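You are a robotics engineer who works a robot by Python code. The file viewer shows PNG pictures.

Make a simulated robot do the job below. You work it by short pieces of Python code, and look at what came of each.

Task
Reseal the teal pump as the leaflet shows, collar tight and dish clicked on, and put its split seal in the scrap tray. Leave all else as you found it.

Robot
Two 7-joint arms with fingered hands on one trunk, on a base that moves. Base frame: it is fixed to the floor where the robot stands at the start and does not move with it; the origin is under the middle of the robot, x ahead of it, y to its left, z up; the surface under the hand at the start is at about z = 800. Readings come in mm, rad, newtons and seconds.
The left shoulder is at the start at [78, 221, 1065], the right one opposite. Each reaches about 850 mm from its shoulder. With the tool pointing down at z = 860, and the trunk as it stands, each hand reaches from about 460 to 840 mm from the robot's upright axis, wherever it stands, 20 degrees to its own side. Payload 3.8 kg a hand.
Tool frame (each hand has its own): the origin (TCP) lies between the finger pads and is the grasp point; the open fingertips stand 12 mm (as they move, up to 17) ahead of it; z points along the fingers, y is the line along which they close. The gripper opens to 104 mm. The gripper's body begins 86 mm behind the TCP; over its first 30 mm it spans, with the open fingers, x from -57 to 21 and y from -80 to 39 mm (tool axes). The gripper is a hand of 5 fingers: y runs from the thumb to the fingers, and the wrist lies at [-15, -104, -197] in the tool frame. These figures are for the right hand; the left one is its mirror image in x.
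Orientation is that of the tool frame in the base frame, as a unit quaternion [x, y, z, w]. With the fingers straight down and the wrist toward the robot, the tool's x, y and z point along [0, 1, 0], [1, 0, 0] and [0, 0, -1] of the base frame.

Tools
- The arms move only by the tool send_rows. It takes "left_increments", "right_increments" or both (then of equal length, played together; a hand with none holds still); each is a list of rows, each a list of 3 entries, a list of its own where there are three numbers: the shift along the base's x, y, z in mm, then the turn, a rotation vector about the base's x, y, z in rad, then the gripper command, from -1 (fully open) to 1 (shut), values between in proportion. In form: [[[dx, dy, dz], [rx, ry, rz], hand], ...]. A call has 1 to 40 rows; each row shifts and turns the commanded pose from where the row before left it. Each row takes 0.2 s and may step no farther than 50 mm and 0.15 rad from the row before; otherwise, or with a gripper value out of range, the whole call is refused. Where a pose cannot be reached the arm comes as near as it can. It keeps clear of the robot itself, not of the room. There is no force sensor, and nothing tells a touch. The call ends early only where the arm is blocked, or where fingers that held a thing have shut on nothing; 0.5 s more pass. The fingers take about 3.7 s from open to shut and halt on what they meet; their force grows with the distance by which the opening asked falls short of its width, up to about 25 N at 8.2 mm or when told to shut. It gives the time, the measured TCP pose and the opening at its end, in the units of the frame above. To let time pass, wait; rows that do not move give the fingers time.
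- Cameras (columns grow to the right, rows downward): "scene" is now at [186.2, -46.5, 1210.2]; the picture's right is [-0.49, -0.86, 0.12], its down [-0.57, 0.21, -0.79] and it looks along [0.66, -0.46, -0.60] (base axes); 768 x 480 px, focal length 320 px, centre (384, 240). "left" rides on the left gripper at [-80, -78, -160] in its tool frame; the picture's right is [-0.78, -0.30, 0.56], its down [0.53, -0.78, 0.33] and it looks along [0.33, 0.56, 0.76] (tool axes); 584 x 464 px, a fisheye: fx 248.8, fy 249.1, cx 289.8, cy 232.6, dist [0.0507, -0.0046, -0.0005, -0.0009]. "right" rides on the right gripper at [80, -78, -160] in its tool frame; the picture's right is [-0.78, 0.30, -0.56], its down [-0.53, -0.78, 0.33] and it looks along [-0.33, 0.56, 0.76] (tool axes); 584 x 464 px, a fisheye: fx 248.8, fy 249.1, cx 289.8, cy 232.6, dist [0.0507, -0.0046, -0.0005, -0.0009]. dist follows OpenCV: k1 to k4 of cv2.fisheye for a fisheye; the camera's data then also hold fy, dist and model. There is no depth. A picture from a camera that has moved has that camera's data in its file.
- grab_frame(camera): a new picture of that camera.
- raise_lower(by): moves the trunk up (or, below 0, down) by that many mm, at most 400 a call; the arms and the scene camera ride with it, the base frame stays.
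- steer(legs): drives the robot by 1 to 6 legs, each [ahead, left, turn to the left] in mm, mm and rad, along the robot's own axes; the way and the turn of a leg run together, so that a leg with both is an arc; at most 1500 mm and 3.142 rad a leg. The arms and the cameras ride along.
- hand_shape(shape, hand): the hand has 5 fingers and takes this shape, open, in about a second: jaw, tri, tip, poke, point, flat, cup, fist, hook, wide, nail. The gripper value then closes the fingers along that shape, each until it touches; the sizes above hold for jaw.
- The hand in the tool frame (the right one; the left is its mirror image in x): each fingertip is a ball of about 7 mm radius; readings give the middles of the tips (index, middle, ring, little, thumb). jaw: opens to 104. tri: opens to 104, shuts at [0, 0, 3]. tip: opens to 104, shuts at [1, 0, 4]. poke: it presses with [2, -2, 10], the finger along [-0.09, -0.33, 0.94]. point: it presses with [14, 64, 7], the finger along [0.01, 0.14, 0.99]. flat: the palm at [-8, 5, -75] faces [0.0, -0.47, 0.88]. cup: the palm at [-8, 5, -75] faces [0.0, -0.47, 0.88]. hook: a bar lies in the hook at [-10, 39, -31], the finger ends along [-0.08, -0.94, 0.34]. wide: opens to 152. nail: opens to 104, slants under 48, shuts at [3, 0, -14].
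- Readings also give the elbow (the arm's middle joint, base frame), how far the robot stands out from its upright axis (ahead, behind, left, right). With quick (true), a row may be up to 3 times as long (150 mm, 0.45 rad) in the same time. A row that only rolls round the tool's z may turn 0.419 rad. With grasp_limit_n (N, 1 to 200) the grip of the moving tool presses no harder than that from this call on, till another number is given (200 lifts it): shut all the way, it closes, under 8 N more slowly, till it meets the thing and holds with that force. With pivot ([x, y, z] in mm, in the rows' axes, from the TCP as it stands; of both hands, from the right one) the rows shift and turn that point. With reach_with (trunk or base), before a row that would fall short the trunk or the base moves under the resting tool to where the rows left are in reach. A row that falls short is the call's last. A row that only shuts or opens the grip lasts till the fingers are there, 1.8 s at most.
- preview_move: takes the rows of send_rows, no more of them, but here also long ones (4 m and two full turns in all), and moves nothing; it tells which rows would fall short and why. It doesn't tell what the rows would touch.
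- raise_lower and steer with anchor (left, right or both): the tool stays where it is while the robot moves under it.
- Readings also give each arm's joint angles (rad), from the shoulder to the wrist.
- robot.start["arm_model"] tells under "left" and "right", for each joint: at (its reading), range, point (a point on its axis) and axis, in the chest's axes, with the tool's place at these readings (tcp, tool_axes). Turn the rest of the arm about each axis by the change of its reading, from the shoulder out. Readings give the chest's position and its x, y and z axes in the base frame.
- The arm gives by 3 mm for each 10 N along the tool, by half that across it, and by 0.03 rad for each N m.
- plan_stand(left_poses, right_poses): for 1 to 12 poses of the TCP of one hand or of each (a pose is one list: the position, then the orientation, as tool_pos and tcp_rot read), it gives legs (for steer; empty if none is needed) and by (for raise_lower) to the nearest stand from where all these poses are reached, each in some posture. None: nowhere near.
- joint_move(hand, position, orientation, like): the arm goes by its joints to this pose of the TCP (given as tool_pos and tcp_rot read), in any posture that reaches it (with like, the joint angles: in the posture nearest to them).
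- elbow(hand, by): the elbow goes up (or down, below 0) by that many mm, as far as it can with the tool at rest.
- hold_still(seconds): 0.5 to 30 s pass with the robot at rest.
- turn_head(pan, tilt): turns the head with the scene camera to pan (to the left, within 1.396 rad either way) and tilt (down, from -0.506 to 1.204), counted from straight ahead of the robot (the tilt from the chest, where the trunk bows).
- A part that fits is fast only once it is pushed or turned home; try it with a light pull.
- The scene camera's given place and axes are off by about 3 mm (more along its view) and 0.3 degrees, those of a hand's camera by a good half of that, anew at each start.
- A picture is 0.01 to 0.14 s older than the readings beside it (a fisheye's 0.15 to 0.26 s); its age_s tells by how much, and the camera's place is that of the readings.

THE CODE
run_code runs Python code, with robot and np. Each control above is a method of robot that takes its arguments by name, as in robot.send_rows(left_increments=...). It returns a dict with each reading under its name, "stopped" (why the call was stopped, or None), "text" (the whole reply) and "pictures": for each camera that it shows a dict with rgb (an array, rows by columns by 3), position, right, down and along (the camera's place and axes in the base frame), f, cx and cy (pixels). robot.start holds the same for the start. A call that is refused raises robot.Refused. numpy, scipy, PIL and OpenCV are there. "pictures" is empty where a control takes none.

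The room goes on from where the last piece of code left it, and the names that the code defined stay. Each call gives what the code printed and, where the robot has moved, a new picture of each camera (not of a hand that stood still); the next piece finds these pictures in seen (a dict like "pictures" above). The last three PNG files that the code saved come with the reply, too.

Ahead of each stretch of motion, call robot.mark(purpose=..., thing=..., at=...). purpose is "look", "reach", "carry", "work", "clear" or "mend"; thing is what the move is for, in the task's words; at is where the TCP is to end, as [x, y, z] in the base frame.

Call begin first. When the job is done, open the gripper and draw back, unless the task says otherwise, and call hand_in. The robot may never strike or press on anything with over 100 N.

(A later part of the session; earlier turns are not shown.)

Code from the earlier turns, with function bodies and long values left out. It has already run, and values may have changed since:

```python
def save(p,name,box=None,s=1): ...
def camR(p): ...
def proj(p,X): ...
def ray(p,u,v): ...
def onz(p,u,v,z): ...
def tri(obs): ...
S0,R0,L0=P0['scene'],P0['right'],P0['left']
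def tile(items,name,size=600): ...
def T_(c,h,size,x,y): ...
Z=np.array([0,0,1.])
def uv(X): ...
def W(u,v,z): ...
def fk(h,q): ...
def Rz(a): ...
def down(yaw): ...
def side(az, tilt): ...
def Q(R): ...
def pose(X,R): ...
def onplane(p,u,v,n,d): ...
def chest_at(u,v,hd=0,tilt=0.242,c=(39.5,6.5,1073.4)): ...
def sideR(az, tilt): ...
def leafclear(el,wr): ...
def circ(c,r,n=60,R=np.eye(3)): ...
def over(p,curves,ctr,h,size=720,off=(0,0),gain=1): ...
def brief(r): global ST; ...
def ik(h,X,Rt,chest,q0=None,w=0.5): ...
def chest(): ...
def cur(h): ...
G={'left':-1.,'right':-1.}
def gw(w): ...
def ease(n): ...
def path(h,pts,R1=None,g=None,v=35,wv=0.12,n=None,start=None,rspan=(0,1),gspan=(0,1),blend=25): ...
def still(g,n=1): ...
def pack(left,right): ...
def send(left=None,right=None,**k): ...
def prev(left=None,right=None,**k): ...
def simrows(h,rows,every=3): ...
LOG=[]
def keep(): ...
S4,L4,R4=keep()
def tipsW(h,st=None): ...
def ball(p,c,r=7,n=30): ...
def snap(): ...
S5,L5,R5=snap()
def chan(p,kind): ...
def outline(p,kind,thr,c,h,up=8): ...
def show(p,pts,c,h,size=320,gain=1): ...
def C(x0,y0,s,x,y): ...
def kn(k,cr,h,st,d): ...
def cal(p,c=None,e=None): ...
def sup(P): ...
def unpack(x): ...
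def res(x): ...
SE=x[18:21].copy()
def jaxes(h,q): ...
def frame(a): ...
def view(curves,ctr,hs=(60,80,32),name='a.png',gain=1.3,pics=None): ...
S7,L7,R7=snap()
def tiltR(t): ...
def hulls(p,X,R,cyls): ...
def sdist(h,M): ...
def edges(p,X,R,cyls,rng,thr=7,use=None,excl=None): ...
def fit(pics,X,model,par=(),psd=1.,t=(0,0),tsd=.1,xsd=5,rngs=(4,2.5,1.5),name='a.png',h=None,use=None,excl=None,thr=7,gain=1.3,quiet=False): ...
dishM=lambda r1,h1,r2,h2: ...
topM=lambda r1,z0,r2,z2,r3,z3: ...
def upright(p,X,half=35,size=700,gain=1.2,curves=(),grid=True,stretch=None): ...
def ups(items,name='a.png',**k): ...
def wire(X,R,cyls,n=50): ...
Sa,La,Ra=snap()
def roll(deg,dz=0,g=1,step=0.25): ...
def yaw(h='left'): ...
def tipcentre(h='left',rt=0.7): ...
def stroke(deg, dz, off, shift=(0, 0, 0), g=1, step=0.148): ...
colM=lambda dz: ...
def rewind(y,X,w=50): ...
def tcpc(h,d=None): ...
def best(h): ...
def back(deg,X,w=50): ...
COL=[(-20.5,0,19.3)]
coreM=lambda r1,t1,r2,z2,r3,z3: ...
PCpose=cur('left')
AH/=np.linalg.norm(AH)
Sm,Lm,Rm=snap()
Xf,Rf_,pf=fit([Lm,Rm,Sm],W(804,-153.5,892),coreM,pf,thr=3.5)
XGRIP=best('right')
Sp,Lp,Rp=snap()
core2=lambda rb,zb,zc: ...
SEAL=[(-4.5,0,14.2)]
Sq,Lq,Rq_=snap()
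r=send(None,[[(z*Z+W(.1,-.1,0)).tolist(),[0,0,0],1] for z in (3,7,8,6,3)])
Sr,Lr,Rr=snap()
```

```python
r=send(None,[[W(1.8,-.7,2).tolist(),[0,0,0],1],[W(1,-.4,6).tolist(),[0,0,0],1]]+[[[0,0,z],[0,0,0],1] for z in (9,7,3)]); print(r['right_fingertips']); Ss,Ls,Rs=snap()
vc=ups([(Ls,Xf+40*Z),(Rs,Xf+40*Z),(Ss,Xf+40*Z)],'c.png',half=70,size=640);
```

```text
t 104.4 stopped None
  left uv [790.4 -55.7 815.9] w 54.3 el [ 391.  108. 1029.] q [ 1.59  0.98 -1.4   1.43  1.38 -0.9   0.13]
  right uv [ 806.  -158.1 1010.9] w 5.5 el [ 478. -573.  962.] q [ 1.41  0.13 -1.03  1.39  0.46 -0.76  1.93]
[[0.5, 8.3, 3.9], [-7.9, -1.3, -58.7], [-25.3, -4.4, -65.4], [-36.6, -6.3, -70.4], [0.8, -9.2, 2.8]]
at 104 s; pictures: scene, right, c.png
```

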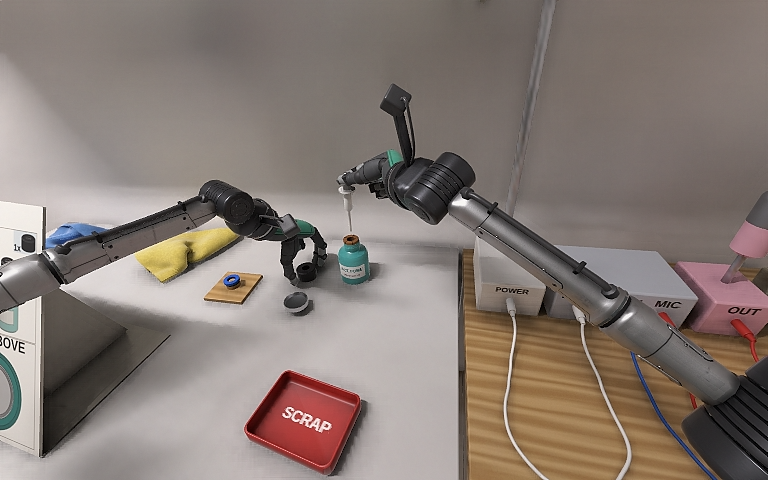

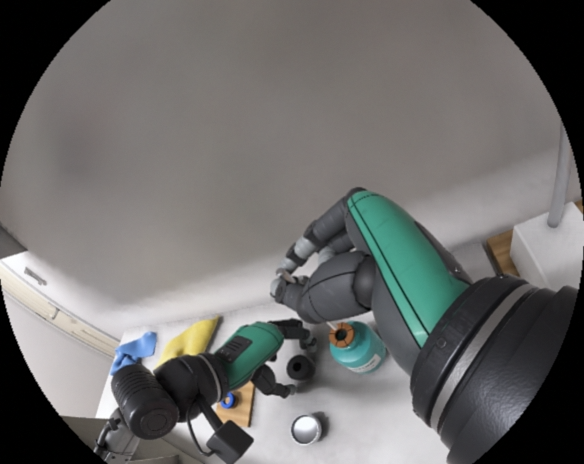

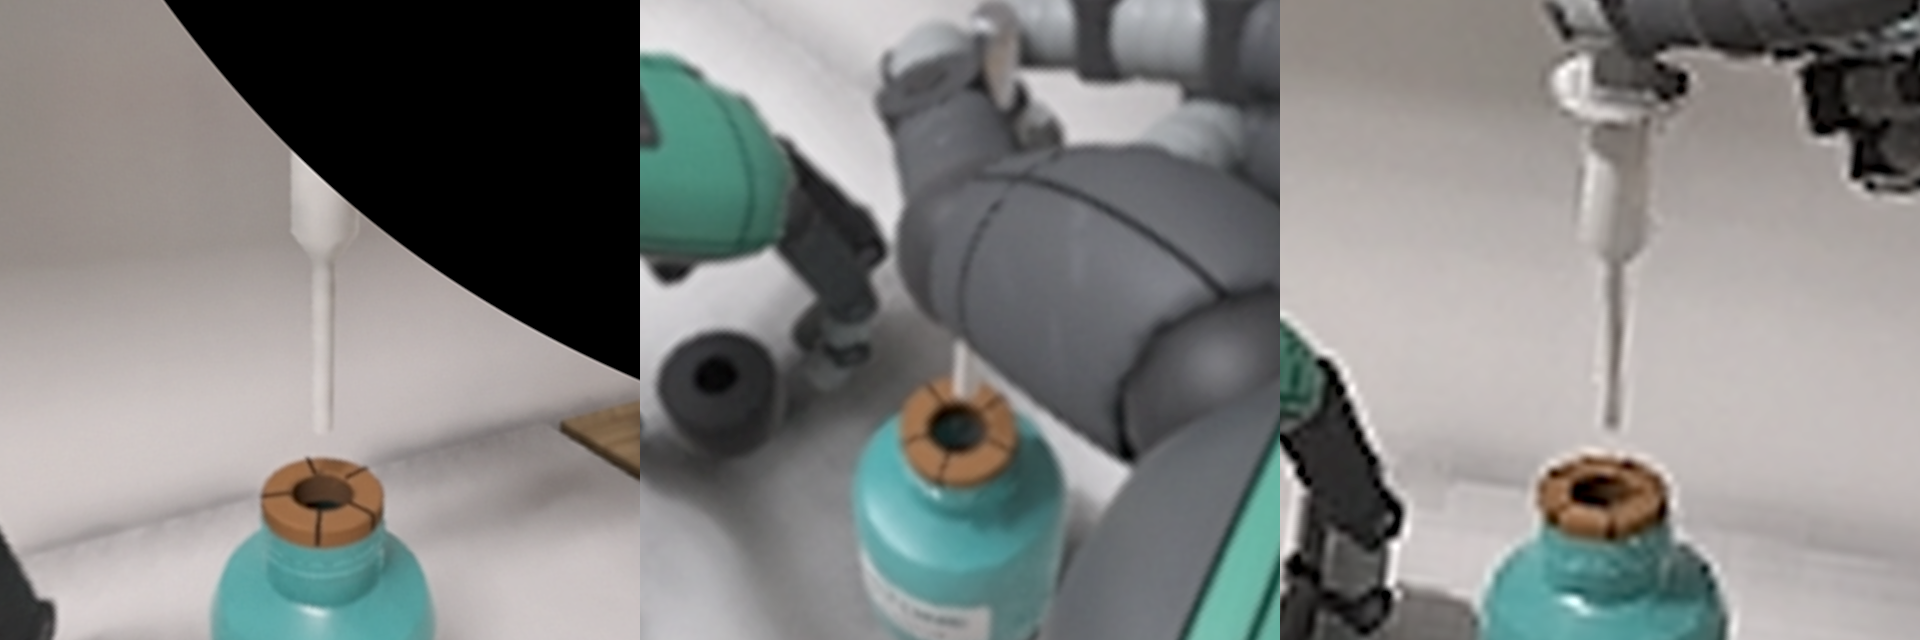

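```python
t=tri([(vc[0],323,431),(vc[1],965-640,392),(vc[2],1612-1280,427)]); print('tube tip',uv(t[0]),t[1],uv(tcpc('right')[0])); XUP=best('right')
neckM=lambda r1,r2:[(-4.8,0,r1),(-22,-4.8,r2)]
Xo,Ro_,po=fit([Ls,Rs,Ss],W(804,-152.3,890.3),neckM,(14.2,14.4),tsd=.02,name='b.png')
XCOL,_,_=fit([Ls,Rs,Ss],W(790,-55,819.5),COL,tsd=.005,name=None)
vo=ups([(Ls,Xo)],'c.png',half=25,size=800,curves=[circ(Xo,14.1),circ(Xo,7.3),circ(Xo-5*Z,14.1)])
XO=Xo+3.8*Z
rr=path('right',[XUP-60*AH,XUP-85*AH-72*Z],blend=45,v=20,start=(XUP,cur('right')[1]))
ll=still(G['left'],2)+path('left',[PCpose[0]+110*Z,XO+38*Z,XO+14*Z],down(-35),g=gw(44),gspan=(.3,.9),blend=40,v=28,start=(best('left'),cur('left')[1]),rspan=(.2,.9))
print(len(ll),len(rr)); prev(ll,rr); simrows('right',rr,20)
```

```text
tube tip [ 804.52 -153.68  905.29] [[2.2, -1.0], [2.4, -1.5], [-3.7, 2.1]] [ 804.2  -157.82 1010.85]
fit uv [ 804.08 -152.83  889.01] +- [0.29 0.16 0.25] tilt deg [1.06 0.78] +- [0.66 0.51] par [14.82 14.86 -0.06  0.04 -0.09]
fit uv [789.69 -54.14 819.69] +- [0.24 0.18 0.37] tilt deg [-0.11 -0.01] +- [0.28 0.28] par [ 0.13 -0.16 -0.06]
12 9
every row is in reach
left fingertips at the last pose, as now bent (base frame): [[716.0, -453.0, 902.0], [730.0, -444.0, 902.0], [720.0, -401.0, 962.0], [729.0, -394.0, 967.0], [683.0, -391.0, 903.0]]
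right fingertips at the last pose, as now bent (base frame): [[664.0, -496.0, 938.0], [619.0, -540.0, 951.0], [611.0, -549.0, 937.0], [604.0, -555.0, 928.0], [649.0, -486.0, 938.0]]
right 0 [ 805. -162. 1011.] 0.0 [ 1.4   0.14 -1.03  1.4   0.47 -0.76  1.92] el [ 476. -575.  962.] wr [ 655. -319. 1065.] (709, 452)
right 8 [ 784. -240.  939.] 0.0 [ 1.2   0.4  -1.02  1.64  0.44 -0.66  1.93] el [ 438. -650.  917.] wr [ 634. -397.  993.] (787, 525)
at 104 s; pictures: scene, b.png, c.png
```

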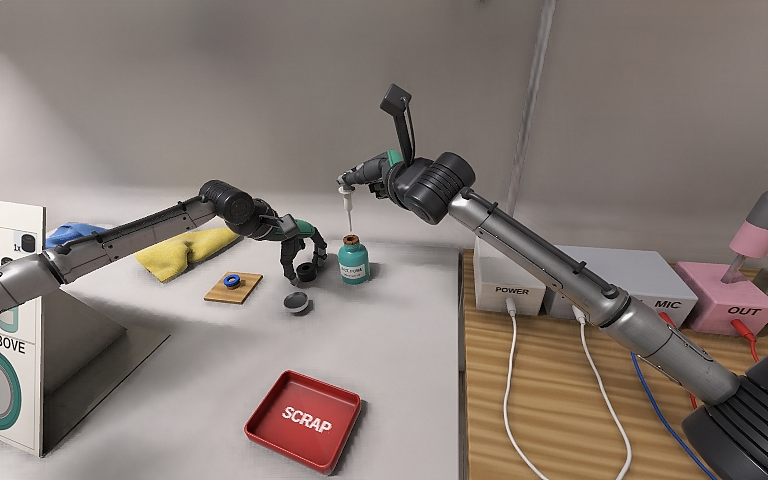

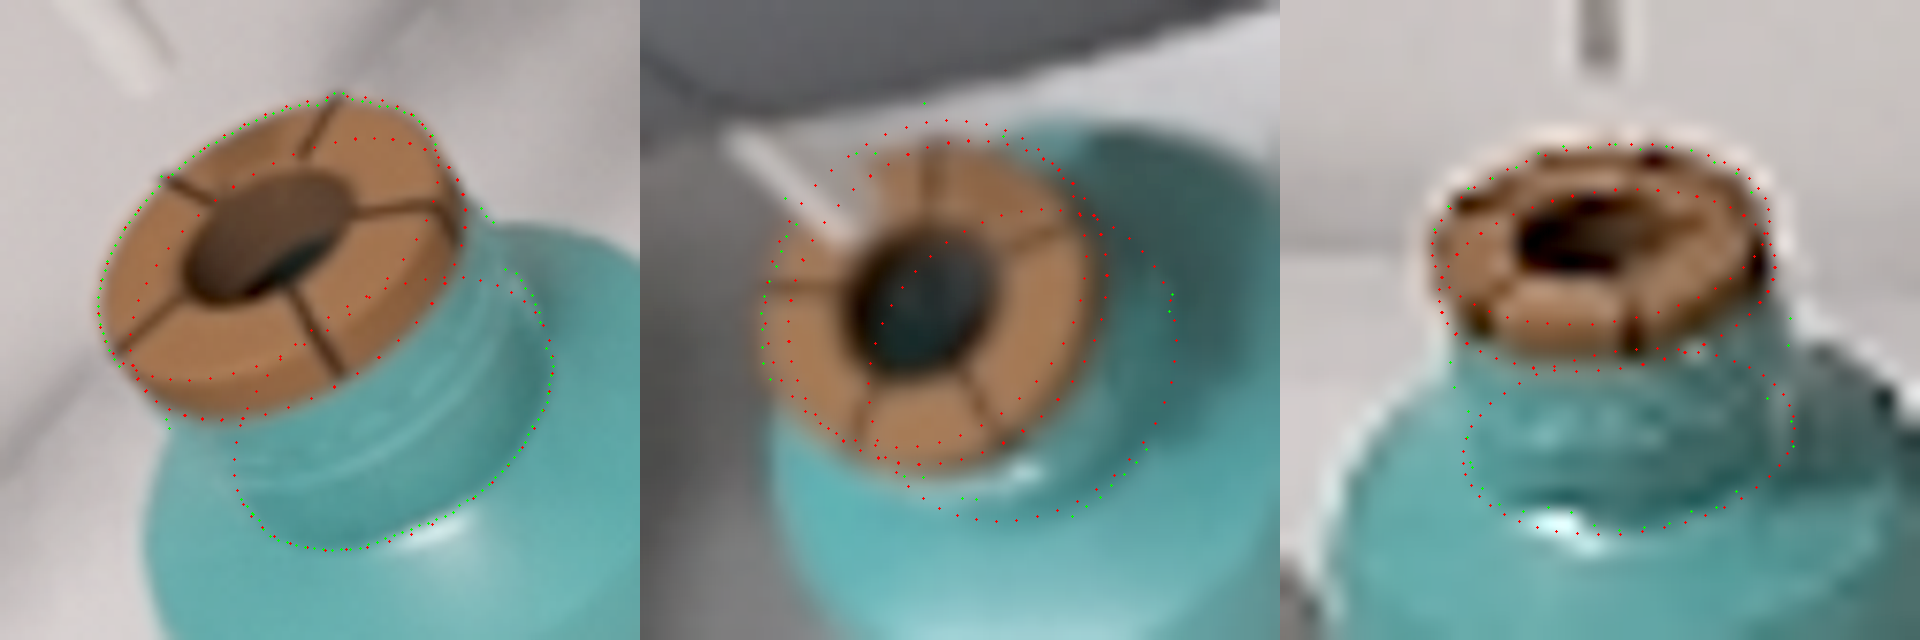

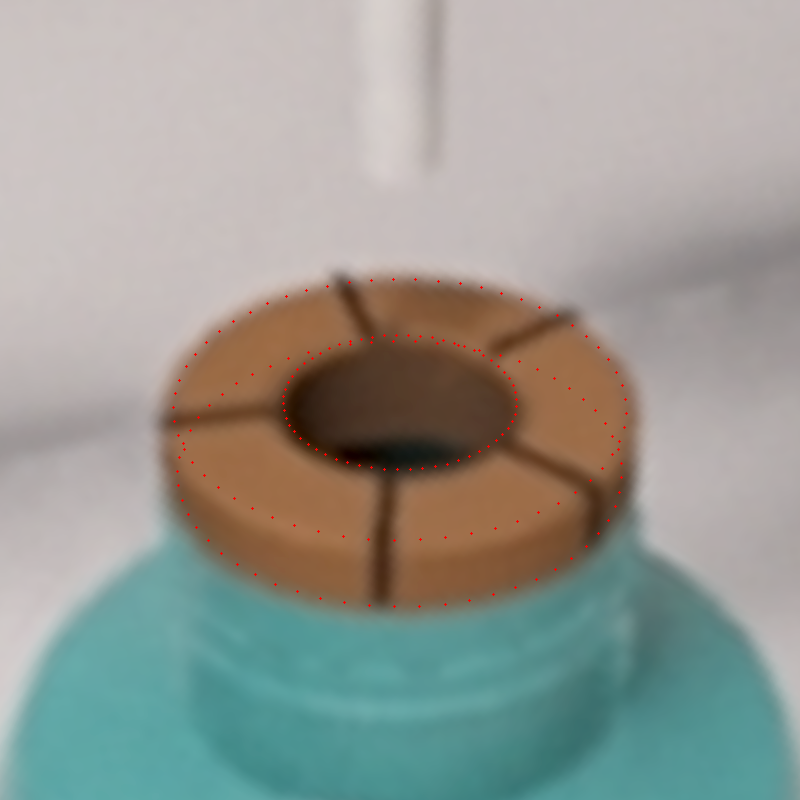

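```python
robot.mark(purpose='reach',thing='split seal',at=XO.tolist())
r=send(ll,rr); St,Lt,Rt=snap(); print(r['left_fingertips'],r['right_fingertips'],uv(tcpc('left')[0]),yaw())
NECK=[(-4.5,0,14.8),(-22,-4.5,14.8)]
Xo,Ro_,_=fit([Lt,Rt,St],Xo,NECK,tsd=.005,name='b.png')
tl=tipsW('left')[[0,1,4]]
vc=ups([(Lt,Xo),(Rt,Xo),(St,Xo)],half=45,size=640,curves=[tl,circ(Xo,14.8)]);
```

```text
t 107.3 stopped None
  left uv [ 805.4 -152.5  906.2] w 43.8 el [ 437.   62. 1058.] q [ 1.76  0.77 -1.37  1.32  1.53 -1.09 -0.06]
  right uv [ 783.7 -240.6  938.5] w 4.4 el [ 436. -647.  918.] q [ 1.2   0.4  -1.01  1.64  0.43 -0.67  1.92]
[[-8.9, 29.5, 3.9], [8.9, 29.1, 3.7], [26.0, -6.7, -54.7], [35.8, -8.0, -61.5], [0.0, -29.3, 2.6]] [[0.5, 8.3, 3.9], [-7.9, -1.3, -58.7], [-25.3, -4.4, -65.4], [-36.6, -6.3, -70.4], [0.6, -9.3, 2.9]] [ 804.78 -152.81  905.19] (np.float64(-35.0), array([ 0.37, -0.29]))
fit uv [ 802.86 -152.    889.17] +- [0.19 0.13 0.26] tilt deg [-0.11  0.15] +- [0.28 0.27] par [-0.15  0.01 -0.07]
at 107 s; pictures: scene, right, left, b.png, a.png
```

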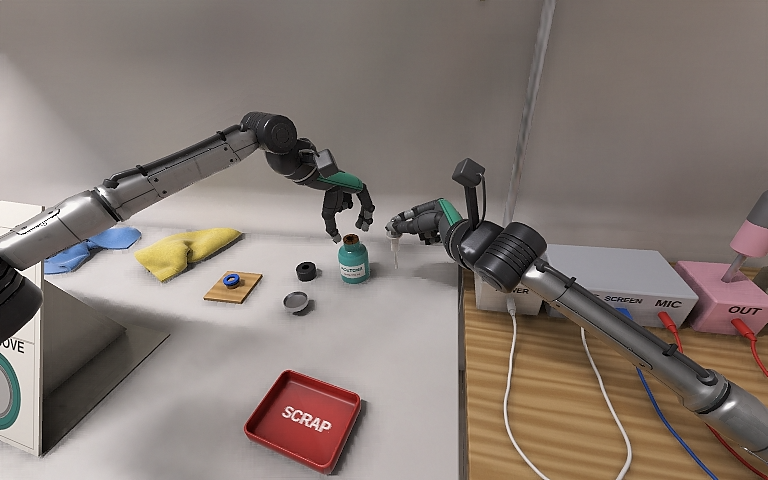

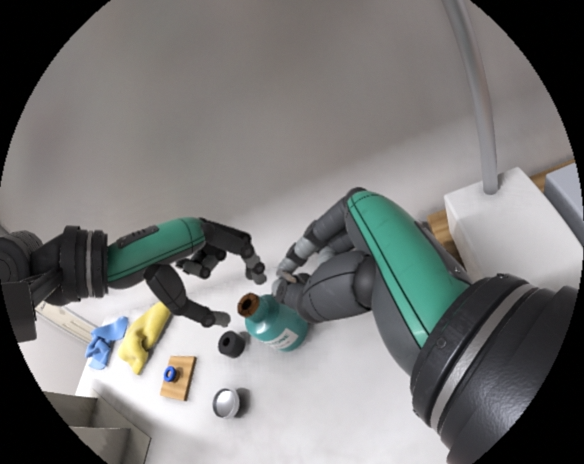

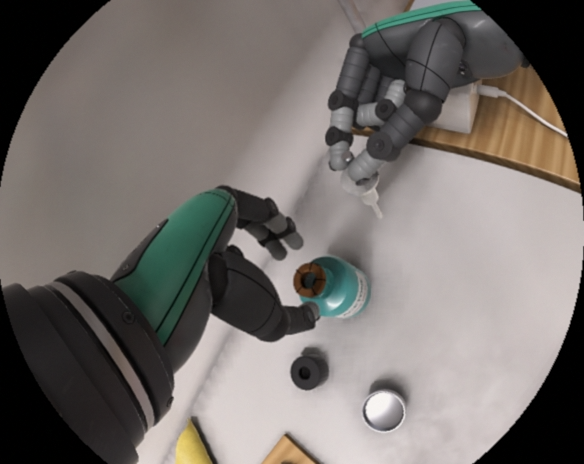

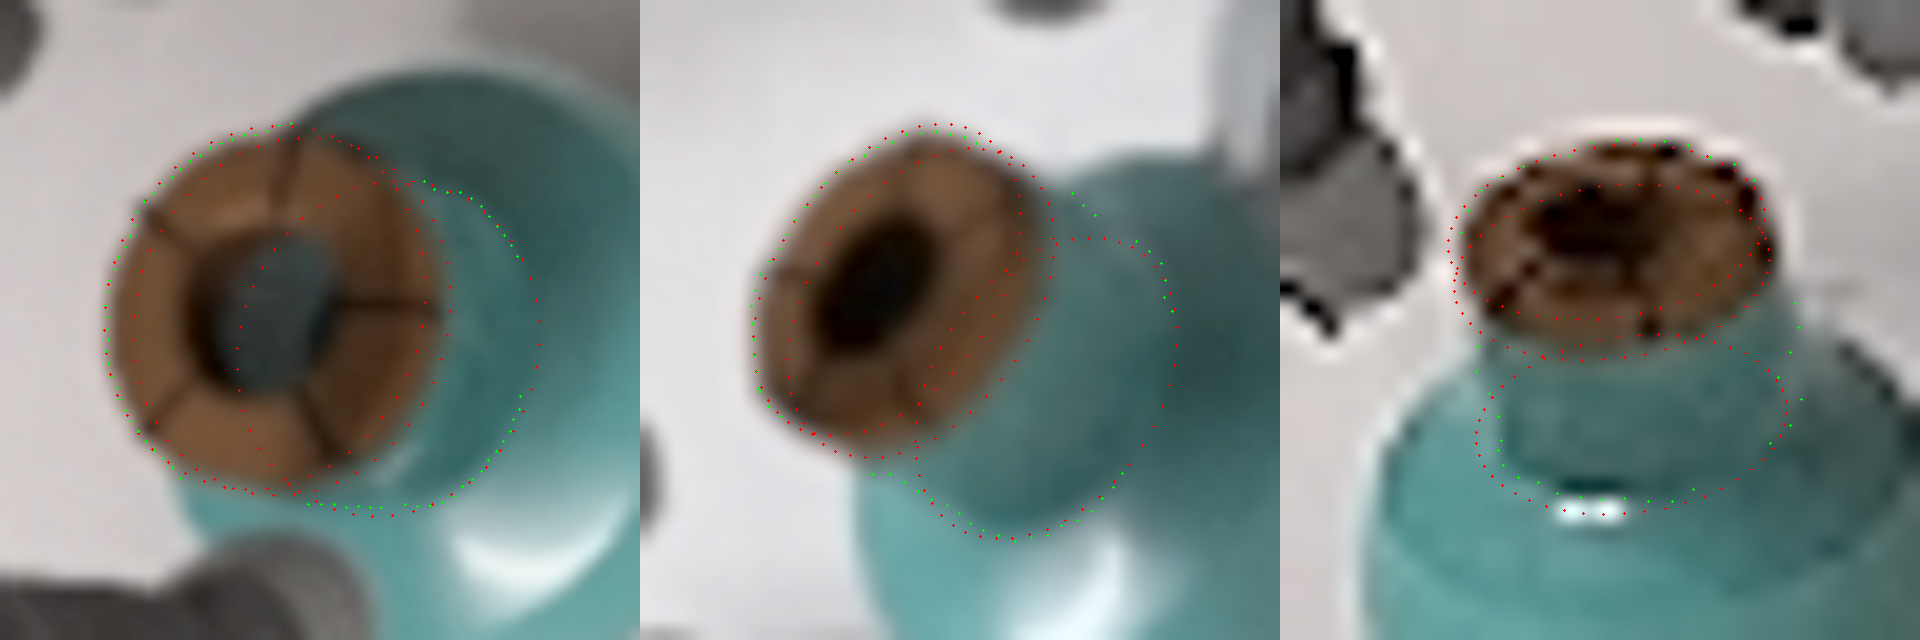

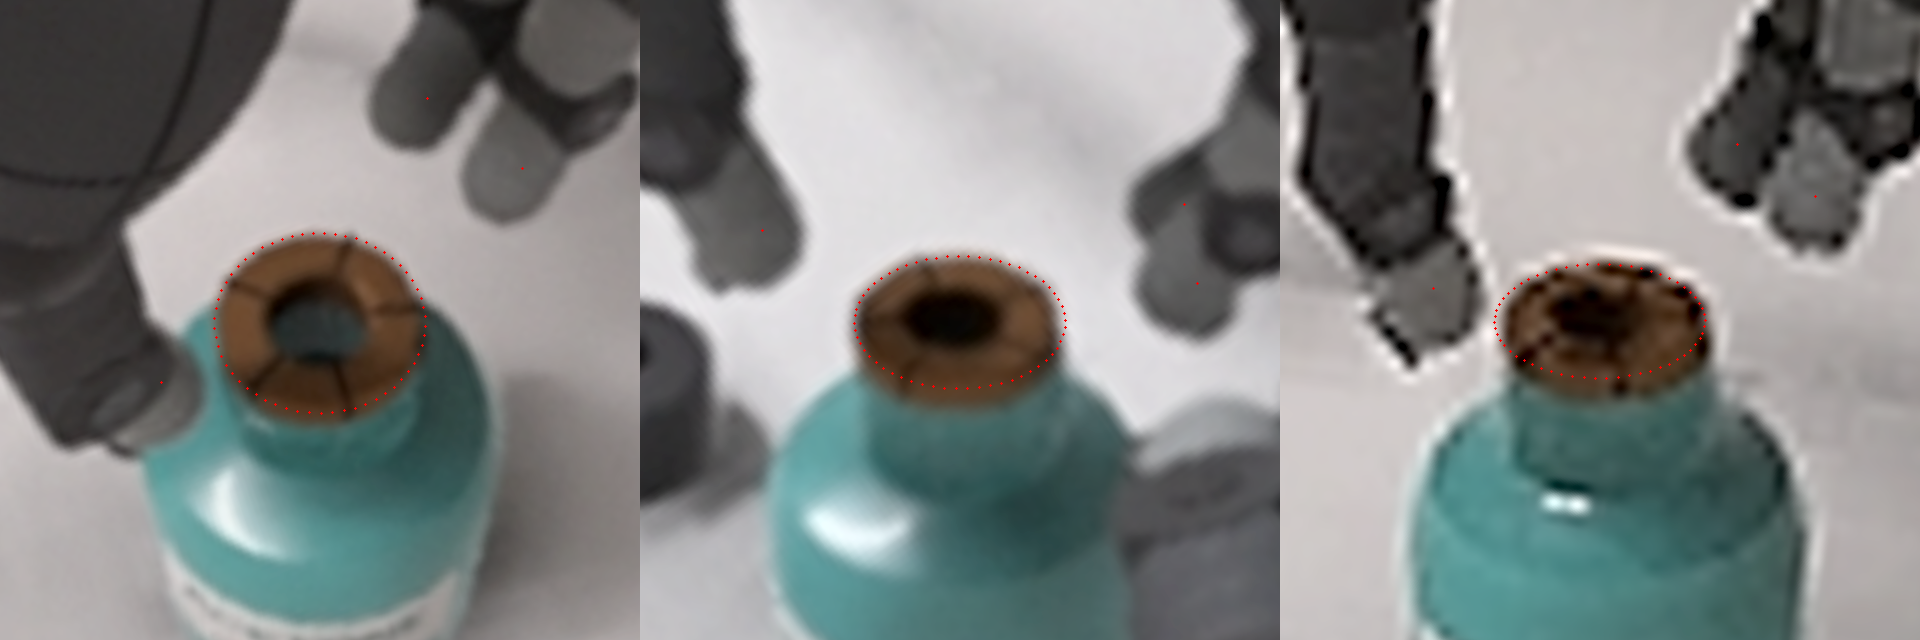

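```python
X0=cur('left')[0]
r=send(path('left',[X0+W(-1.5,-.9,-12.9)],g=gw(38),v=6)); Su,Lu,Ru=snap(); print(uv(tcpc('left')[0]))
tl=tipsW('left')[[0,1,4]]
vc=ups([(Lu,Xo),(Ru,Xo),(Su,Xo)],half=45,size=640,curves=[tl,circ(Xo,14.8),circ(Xo,26.5)]);
```

```text
t 108.6 stopped None
  left uv [ 802.9 -154.   893.2] w 36.9 el [ 438.   65. 1051.] q [ 1.74  0.77 -1.37  1.34  1.51 -1.06 -0.05]
  right uv [ 783.7 -240.5  938.4] w 4.4 el [ 436. -647.  918.] q [ 1.2   0.4  -1.01  1.64  0.43 -0.67  1.92]
[ 802.99 -155.4   892.87]
at 109 s; pictures: scene, left, a.png
```

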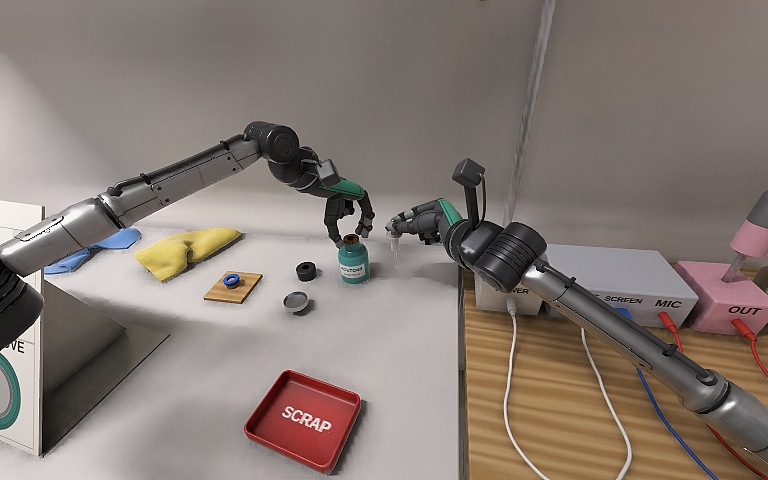

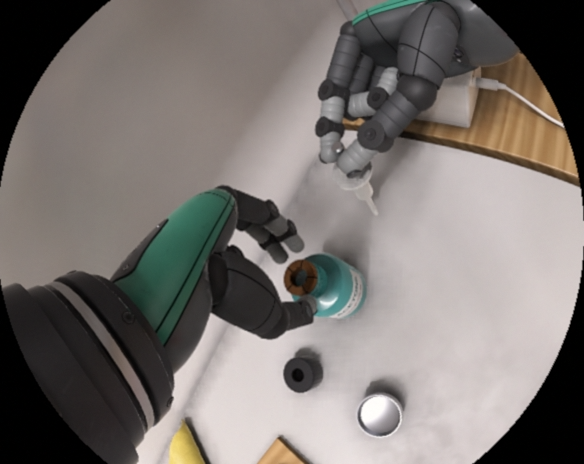

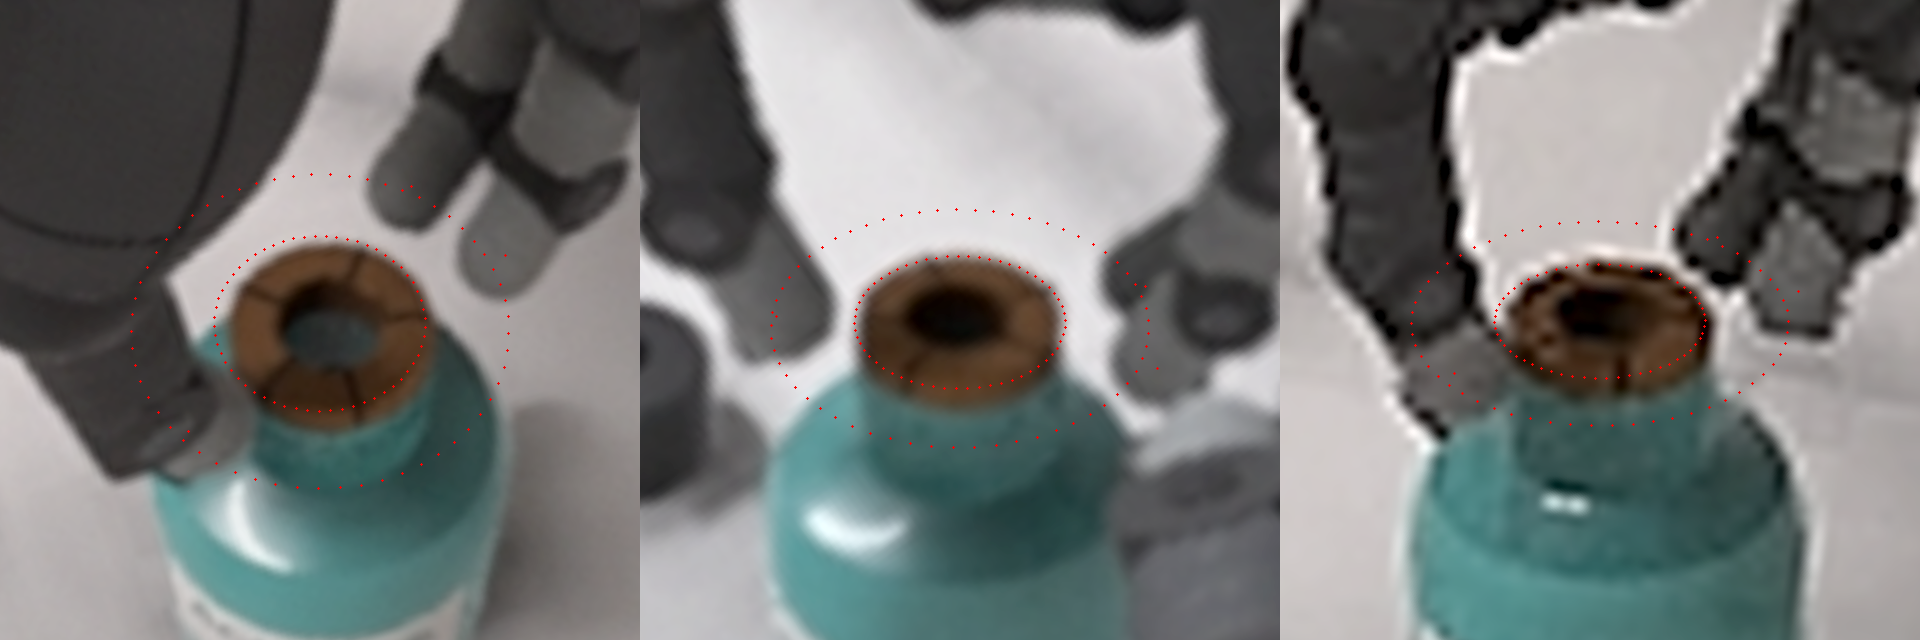

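```python
r=send([[W(-1.3,-.6,-.5).tolist(),[0,0,0],G['left']]]+still(1),grasp_limit_n=5); print(r['left_fingertips'],tipcentre()); Sv,Lv,Rv=snap(); XSEAT=best('left')
robot.mark(purpose='carry',thing='split seal',at=(XSEAT+20*Z).tolist())
r=send([[[0,0,z],[0,0,0],1] for z in (1.5,3,4,3)]); print(r['left_fingertips'],tipcentre()); Sw,Lw,Rw=snap()
vc=ups([(Lv,Xo),(Rv,Xo),(Sv,Xo)],half=45,size=640);vc=ups([(Lw,Xo),(Rw,Xo),(Sw,Xo)],'b.png',half=45,size=640);
```

```text
t 110.0 stopped None
  left uv [ 801.6 -154.8  892.1] w 22.4 el [ 435.   68. 1050.] q [ 1.74  0.78 -1.37  1.35  1.51 -1.06 -0.05]
  right uv [ 783.6 -240.6  938.4] w 4.7 el [ 436. -647.  918.] q [ 1.2   0.4  -1.01  1.64  0.43 -0.67  1.92]
[[-9.7, 16.0, 2.9], [8.7, 18.1, 3.2], [25.7, -7.1, -59.3], [35.9, -8.1, -64.9], [-0.8, -19.7, 3.1]] [ 1.42  0.2  19.32]
t 111.2 stopped None
  left uv [ 802.7 -155.8  902.7] w 22.0 el [ 437.   65. 1056.] q [ 1.75  0.77 -1.36  1.34  1.52 -1.08 -0.05]
  right uv [ 783.6 -240.5  938.4] w 2.8 el [ 436. -647.  918.] q [ 1.2   0.4  -1.01  1.64  0.43 -0.67  1.92]
[[-9.7, 16.0, 2.9], [8.7, 18.1, 3.2], [25.1, -4.7, -64.1], [37.2, -6.2, -68.7], [-0.8, -19.7, 3.1]] [ 1.42  0.2  19.32]
at 111 s; pictures: scene, left, a.png, b.png
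```

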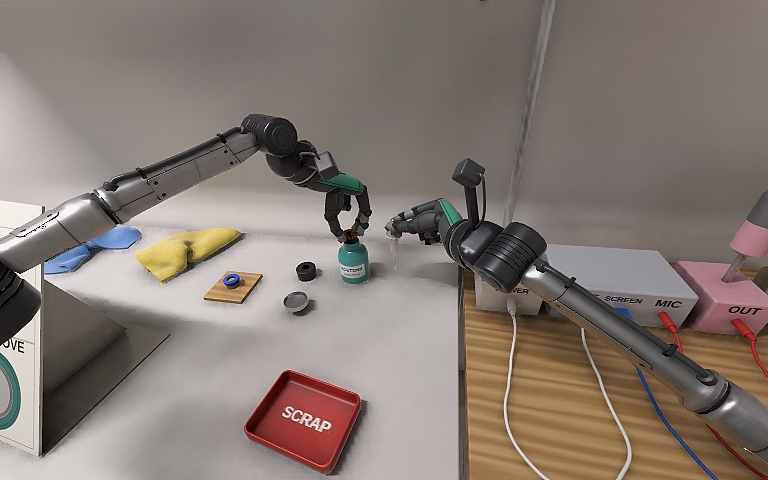

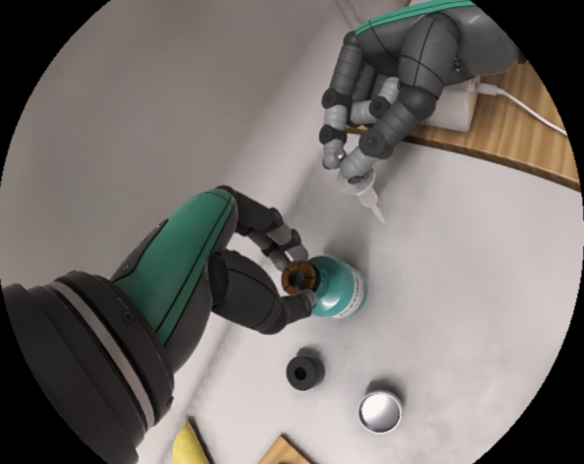

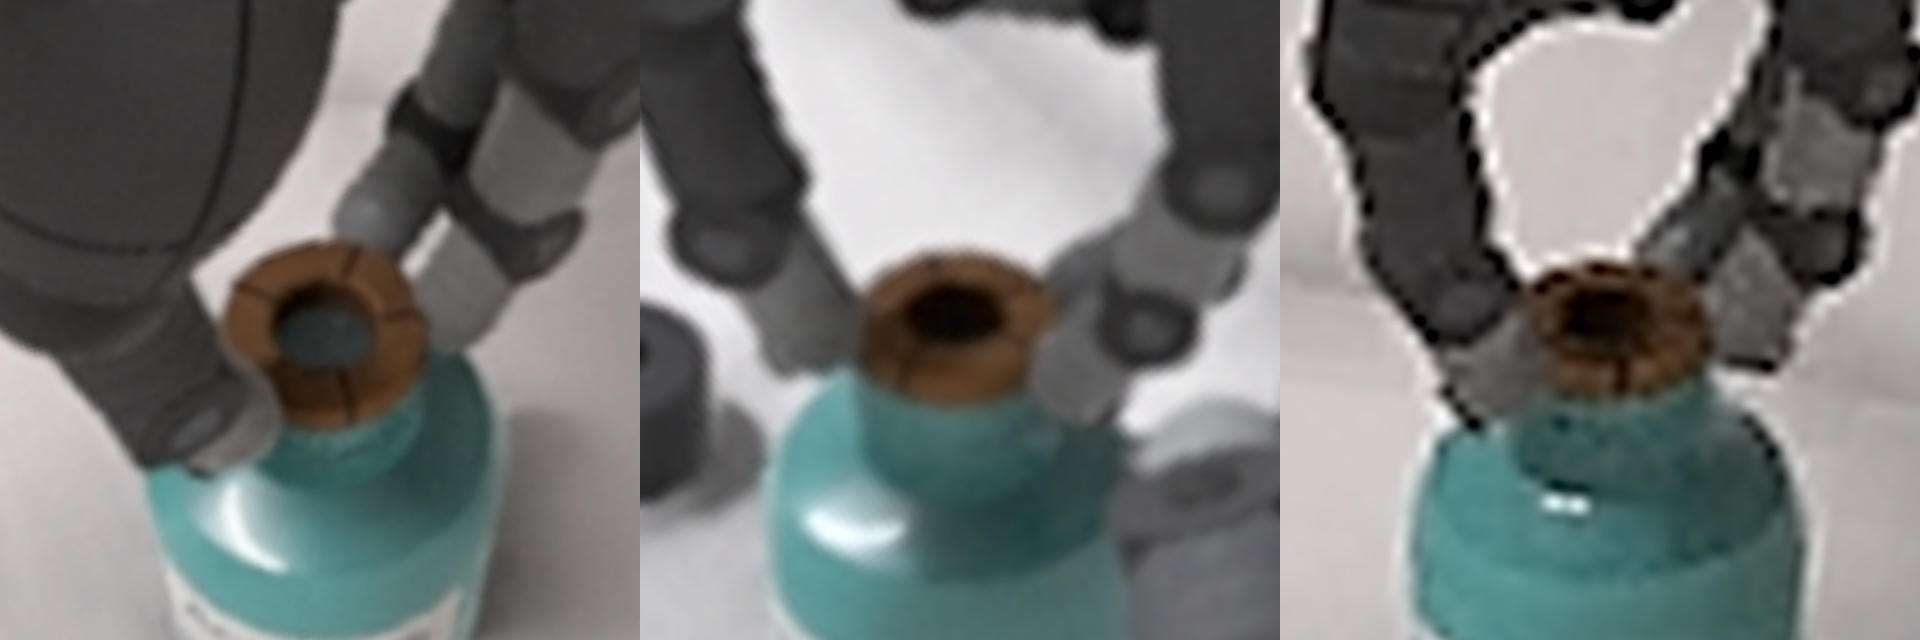

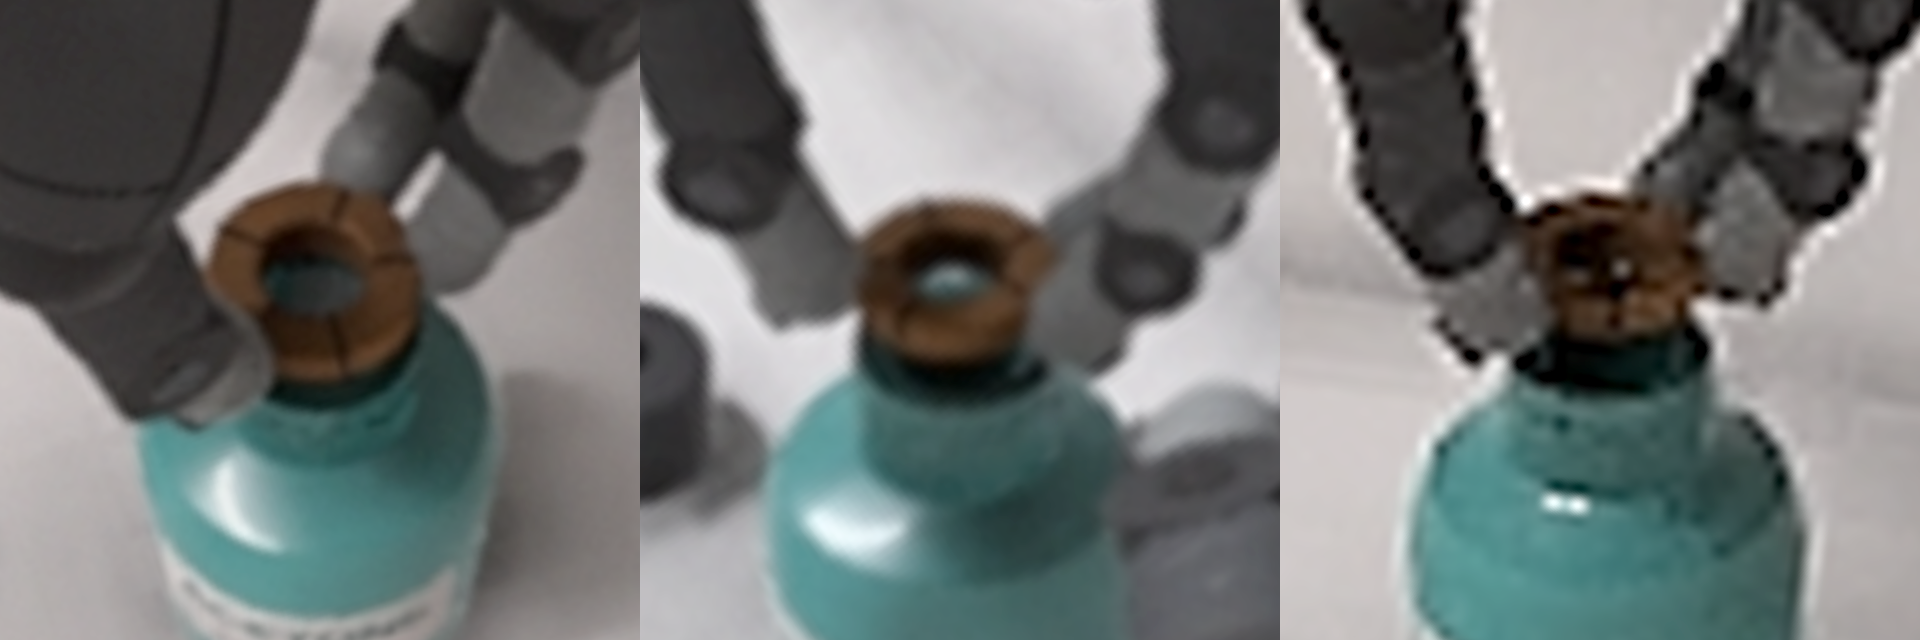

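```python
pc=cal(Sw)
for z in (815,820,825): print(z,[uv(onz(pc,*p,z)).round()[:2] for p in [(283.5,368),(362.5,394),(331,471),(241,431)]],[uv(onz(cal(S0),*p,z)).round()[:2] for p in [(395,285),(464,291),(474,336),(395,326.5)]])
Xx,Rx,_=fit([Lw,Rw,Sw],Xo+8.5*Z,[(-4.5,0,14.6)],tsd=.2,name='b.png')
SEn,_,ps=fit([Ls,Lm,L4,R7,R5,Sw],SE,lambda r,t:[(-t,0,r)],(14.6,4.5),tsd=.002,name=None)
vc=ups([(Ls,SEn),(R7,SEn),(La,SEn)],half=30,size=600,curves=[circ(SEn,14.6)]);
XT=W(528,-160,822)
X0,Rr0=cur('left')
l1=path('left',[X0+22*Z,W(560,-160,900),XT+30*Z,XT],down(-55),blend=50,v=40)
for y in (10,35):
    l2=path('left',[XT+55*Z,SEn+60*Z,SEn+4*Z],down(y),blend=50,v=40,start=(XT,down(-55)))
    print(y); simrows('left',l1+l2,3)
prev(l1+l2)
```

```text
815 [array([ 572., -109.]), array([ 552., -231.]), array([ 461., -217.]), array([483., -95.])] [array([ 575., -115.]), array([ 554., -237.]), array([ 461., -218.]), array([487., -98.])]
820 [array([ 569., -111.]), array([ 549., -232.]), array([ 459., -219.]), array([481., -98.])] [array([ 570., -113.]), array([ 550., -234.]), array([ 457., -215.]), array([483., -96.])]
825 [array([ 566., -114.]), array([ 546., -233.]), array([ 457., -220.]), array([ 479., -101.])] [array([ 565., -112.]), array([ 545., -231.]), array([ 454., -212.]), array([480., -95.])]
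fit uv [ 803.92 -150.58  898.54] +- [0.26 0.14 0.25] tilt deg [-7.9   0.37] +- [1.44 1.32] par [0.02 0.13 0.01]
fit uv [734.65  79.98 821.92] +- [0.11 0.35 0.3 ] tilt deg [-0.02  0.04] +- [0.11 0.11] par [14.74  0.14 -0.01 -0.01 -0.03 -0.04 -0.1   0.07]
10
left 0 [ 803. -156.  911.] 0.0 [ 1.76  0.77 -1.36  1.33  1.53 -1.1  -0.06] el [ 438.   65. 1058.] wr [ 727.  -84. 1109.] (134, 116)
left 3 [ 706. -157.  915.] 0.0 [ 1.74  1.04 -1.34  1.78  1.55 -1.1   0.03] el [ 382.  121. 1057.] wr [ 639.  -78. 1113.] (166, 123)
left 6 [ 589. -159.  902.] 0.0 [ 1.7   1.34 -1.33  2.22  1.6  -1.04  0.05] el [ 303.  163. 1060.] wr [ 531.  -72. 1099.] (238, 167)
left 9 [ 528. -160.  830.] 0.0 [ 1.56  1.5  -1.45  2.41  1.49 -0.85 -0.05] el [ 257.  175. 1055.] wr [ 480.  -66. 1027.] (276, 179)
left 12 [ 528. -160.  852.] 0.0 [ 1.6   1.52 -1.41  2.44  1.48 -0.9   0.07] el [ 253.  175. 1059.] wr [ 473.  -70. 1050.] (281, 191)
left 15 [594. -83. 879.] 0.0 [ 1.65  1.54 -1.36  2.25  1.48 -0.97  0.19] el [ 246.  176. 1064.] wr [ 514.  -15. 1076.] (290, 149)
left 18 [668.   3. 880.] 0.0 [ 1.66  1.47 -1.36  1.96  1.38 -1.    0.32] el [ 269.  172. 1060.] wr [ 570.   42. 1078.] (269, 81)
left 21 [735.  80. 856.] 0.0 [ 1.64  1.32 -1.39  1.63  1.24 -1.    0.49] el [ 309.  160. 1051.] wr [ 629.   85. 1053.] (229, 27)
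left 23 [735.  80. 826.] 0.0 [ 1.59  1.31 -1.42  1.64  1.14 -0.96  0.65] el [ 311.  159. 1045.] wr [ 629.   77. 1023.] (223, 32)
35
left 0 [ 803. -156.  911.] 0.0 [ 1.76  0.77 -1.36  1.33  1.53 -1.1  -0.06] el [ 438.   65. 1058.] wr [ 727.  -84. 1109.] (134, 116)
left 3 [ 706. -157.  915.] 0.0 [ 1.74  1.04 -1.34  1.78  1.55 -1.1   0.03] el [ 382.  121. 1057.] wr [ 639.  -78. 1113.] (166, 123)
left 6 [ 589. -159.  902.] 0.0 [ 1.7   1.34 -1.33  2.22  1.6  -1.04  0.05] el [ 303.  163. 1060.] wr [ 531.  -72. 1099.] (238, 167)
left 9 [ 528. -160.  830.] 0.0 [ 1.56  1.5  -1.45  2.41  1.49 -0.85 -0.05] el [ 257.  175. 1055.] wr [ 480.  -66. 1027.] (276, 179)
left 12 [ 528. -160.  846.] 0.0 [ 1.59  1.52 -1.42  2.44  1.45 -0.89  0.09] el [ 253.  175. 1058.] wr [ 472.  -71. 1043.] (281, 190)
left 15 [ 574. -107.  878.] 0.0 [ 1.65  1.55 -1.36  2.36  1.39 -0.99  0.35] el [ 245.  177. 1064.] wr [ 491.  -42. 1075.] (292, 176)
left 18 [631. -40. 879.] 0.0 [ 1.65  1.51 -1.36  2.17  1.25 -1.06  0.58] el [ 257.  175. 1062.] wr [ 531.   -7. 1077.] (280, 134)
left 21 [689.  27. 881.] 0.0 [ 1.66  1.4  -1.37  1.93  1.12 -1.15  0.8 ] el [ 288.  167. 1058.] wr [ 584.   24. 1078.] (250, 89)
left 24 [735.  80. 849.] 0.0 [ 1.63  1.25 -1.4   1.68  0.96 -1.22  1.05] el [ 327.  153. 1047.] wr [ 637.   41. 1047.] (210, 57)
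left 26 [735.  80. 826.] 0.0 [ 1.6   1.22 -1.42  1.67  0.9  -1.23  1.18] el [ 333.  149. 1041.] wr [ 641.   32. 1023.] (201, 60)
every row is in reach
left fingertips at the last pose, as now bent (base frame): [[736.0, -181.0, 823.0], [733.0, -163.0, 823.0], [707.0, -153.0, 891.0], [703.0, -142.0, 896.0], [699.0, -181.0, 824.0]]
at 111 s; pictures: scene, b.png, a.png
```

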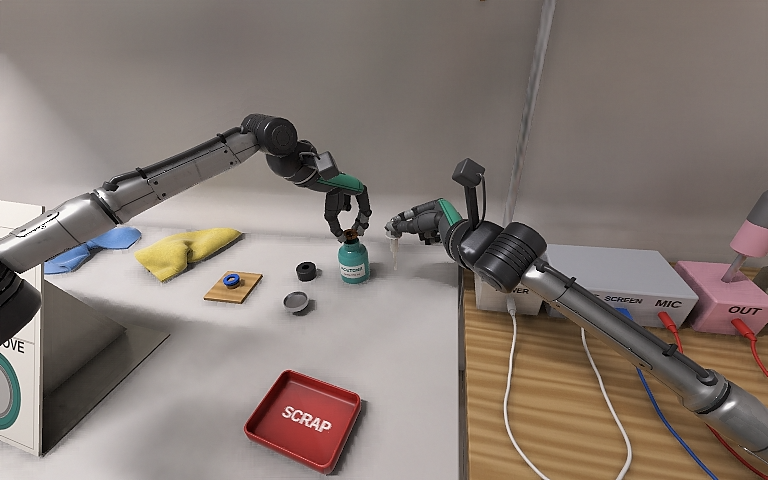

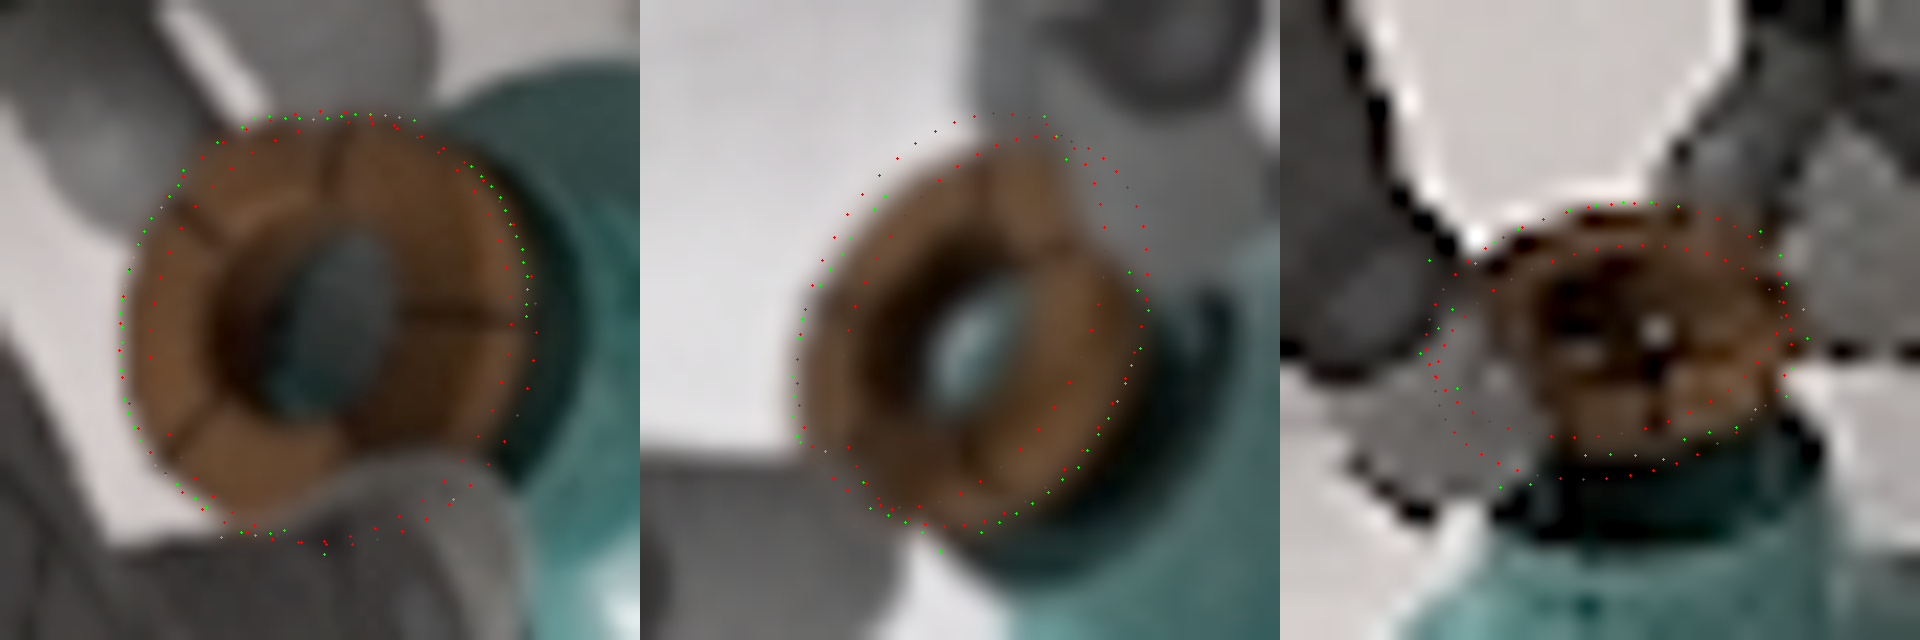

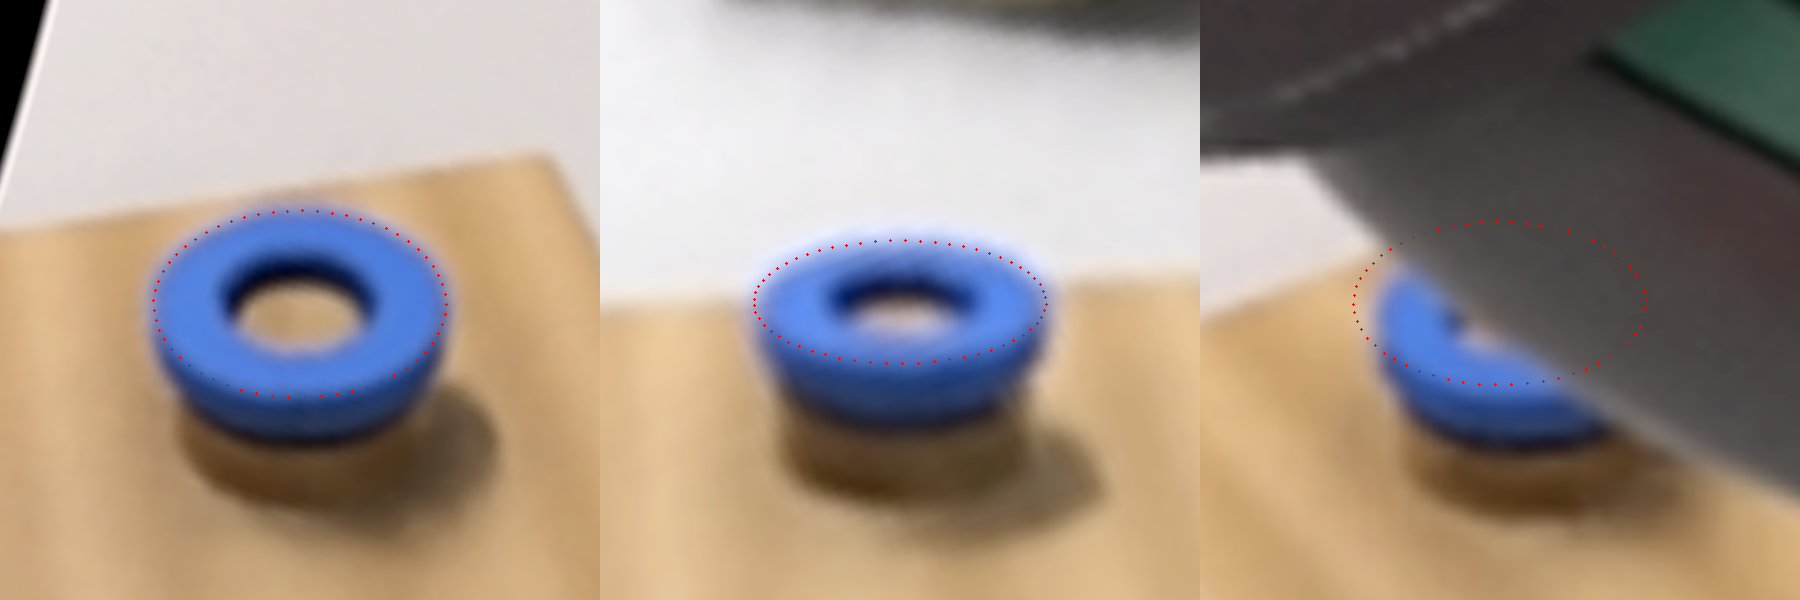

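```python
XT=W(524,-163,817)
robot.mark(purpose='carry',thing='split seal to the scrap tray',at=XT.tolist())
r=send(path('left',[X0+18*Z,W(560,-162,895),XT+30*Z,XT],down(-55),blend=50,v=36)); snap(); print(r['left_fingertips'])
d=LOG[-1]; ups([(d['left'],XT-8*Z),(d['scene'],XT-8*Z)],half=70,size=640);
```

```text
t 114.1 stopped None
  left uv [ 524.4 -160.5  819.7] w 22.0 el [ 257.  175. 1052.] q [ 1.45  1.51 -1.39  2.41  1.46 -0.83 -0.07]
  right uv [ 784.7 -240.4  937.9] w 4.0 el [ 435. -649.  915.] q [ 1.19  0.4  -1.01  1.64  0.43 -0.66  1.93]
[[-9.7, 16.0, 2.9], [9.1, 18.1, 2.4], [25.1, -4.7, -64.1], [37.2, -6.2, -68.7], [-0.8, -19.7, 3.1]]
at 114 s; pictures: scene, left, a.png
```

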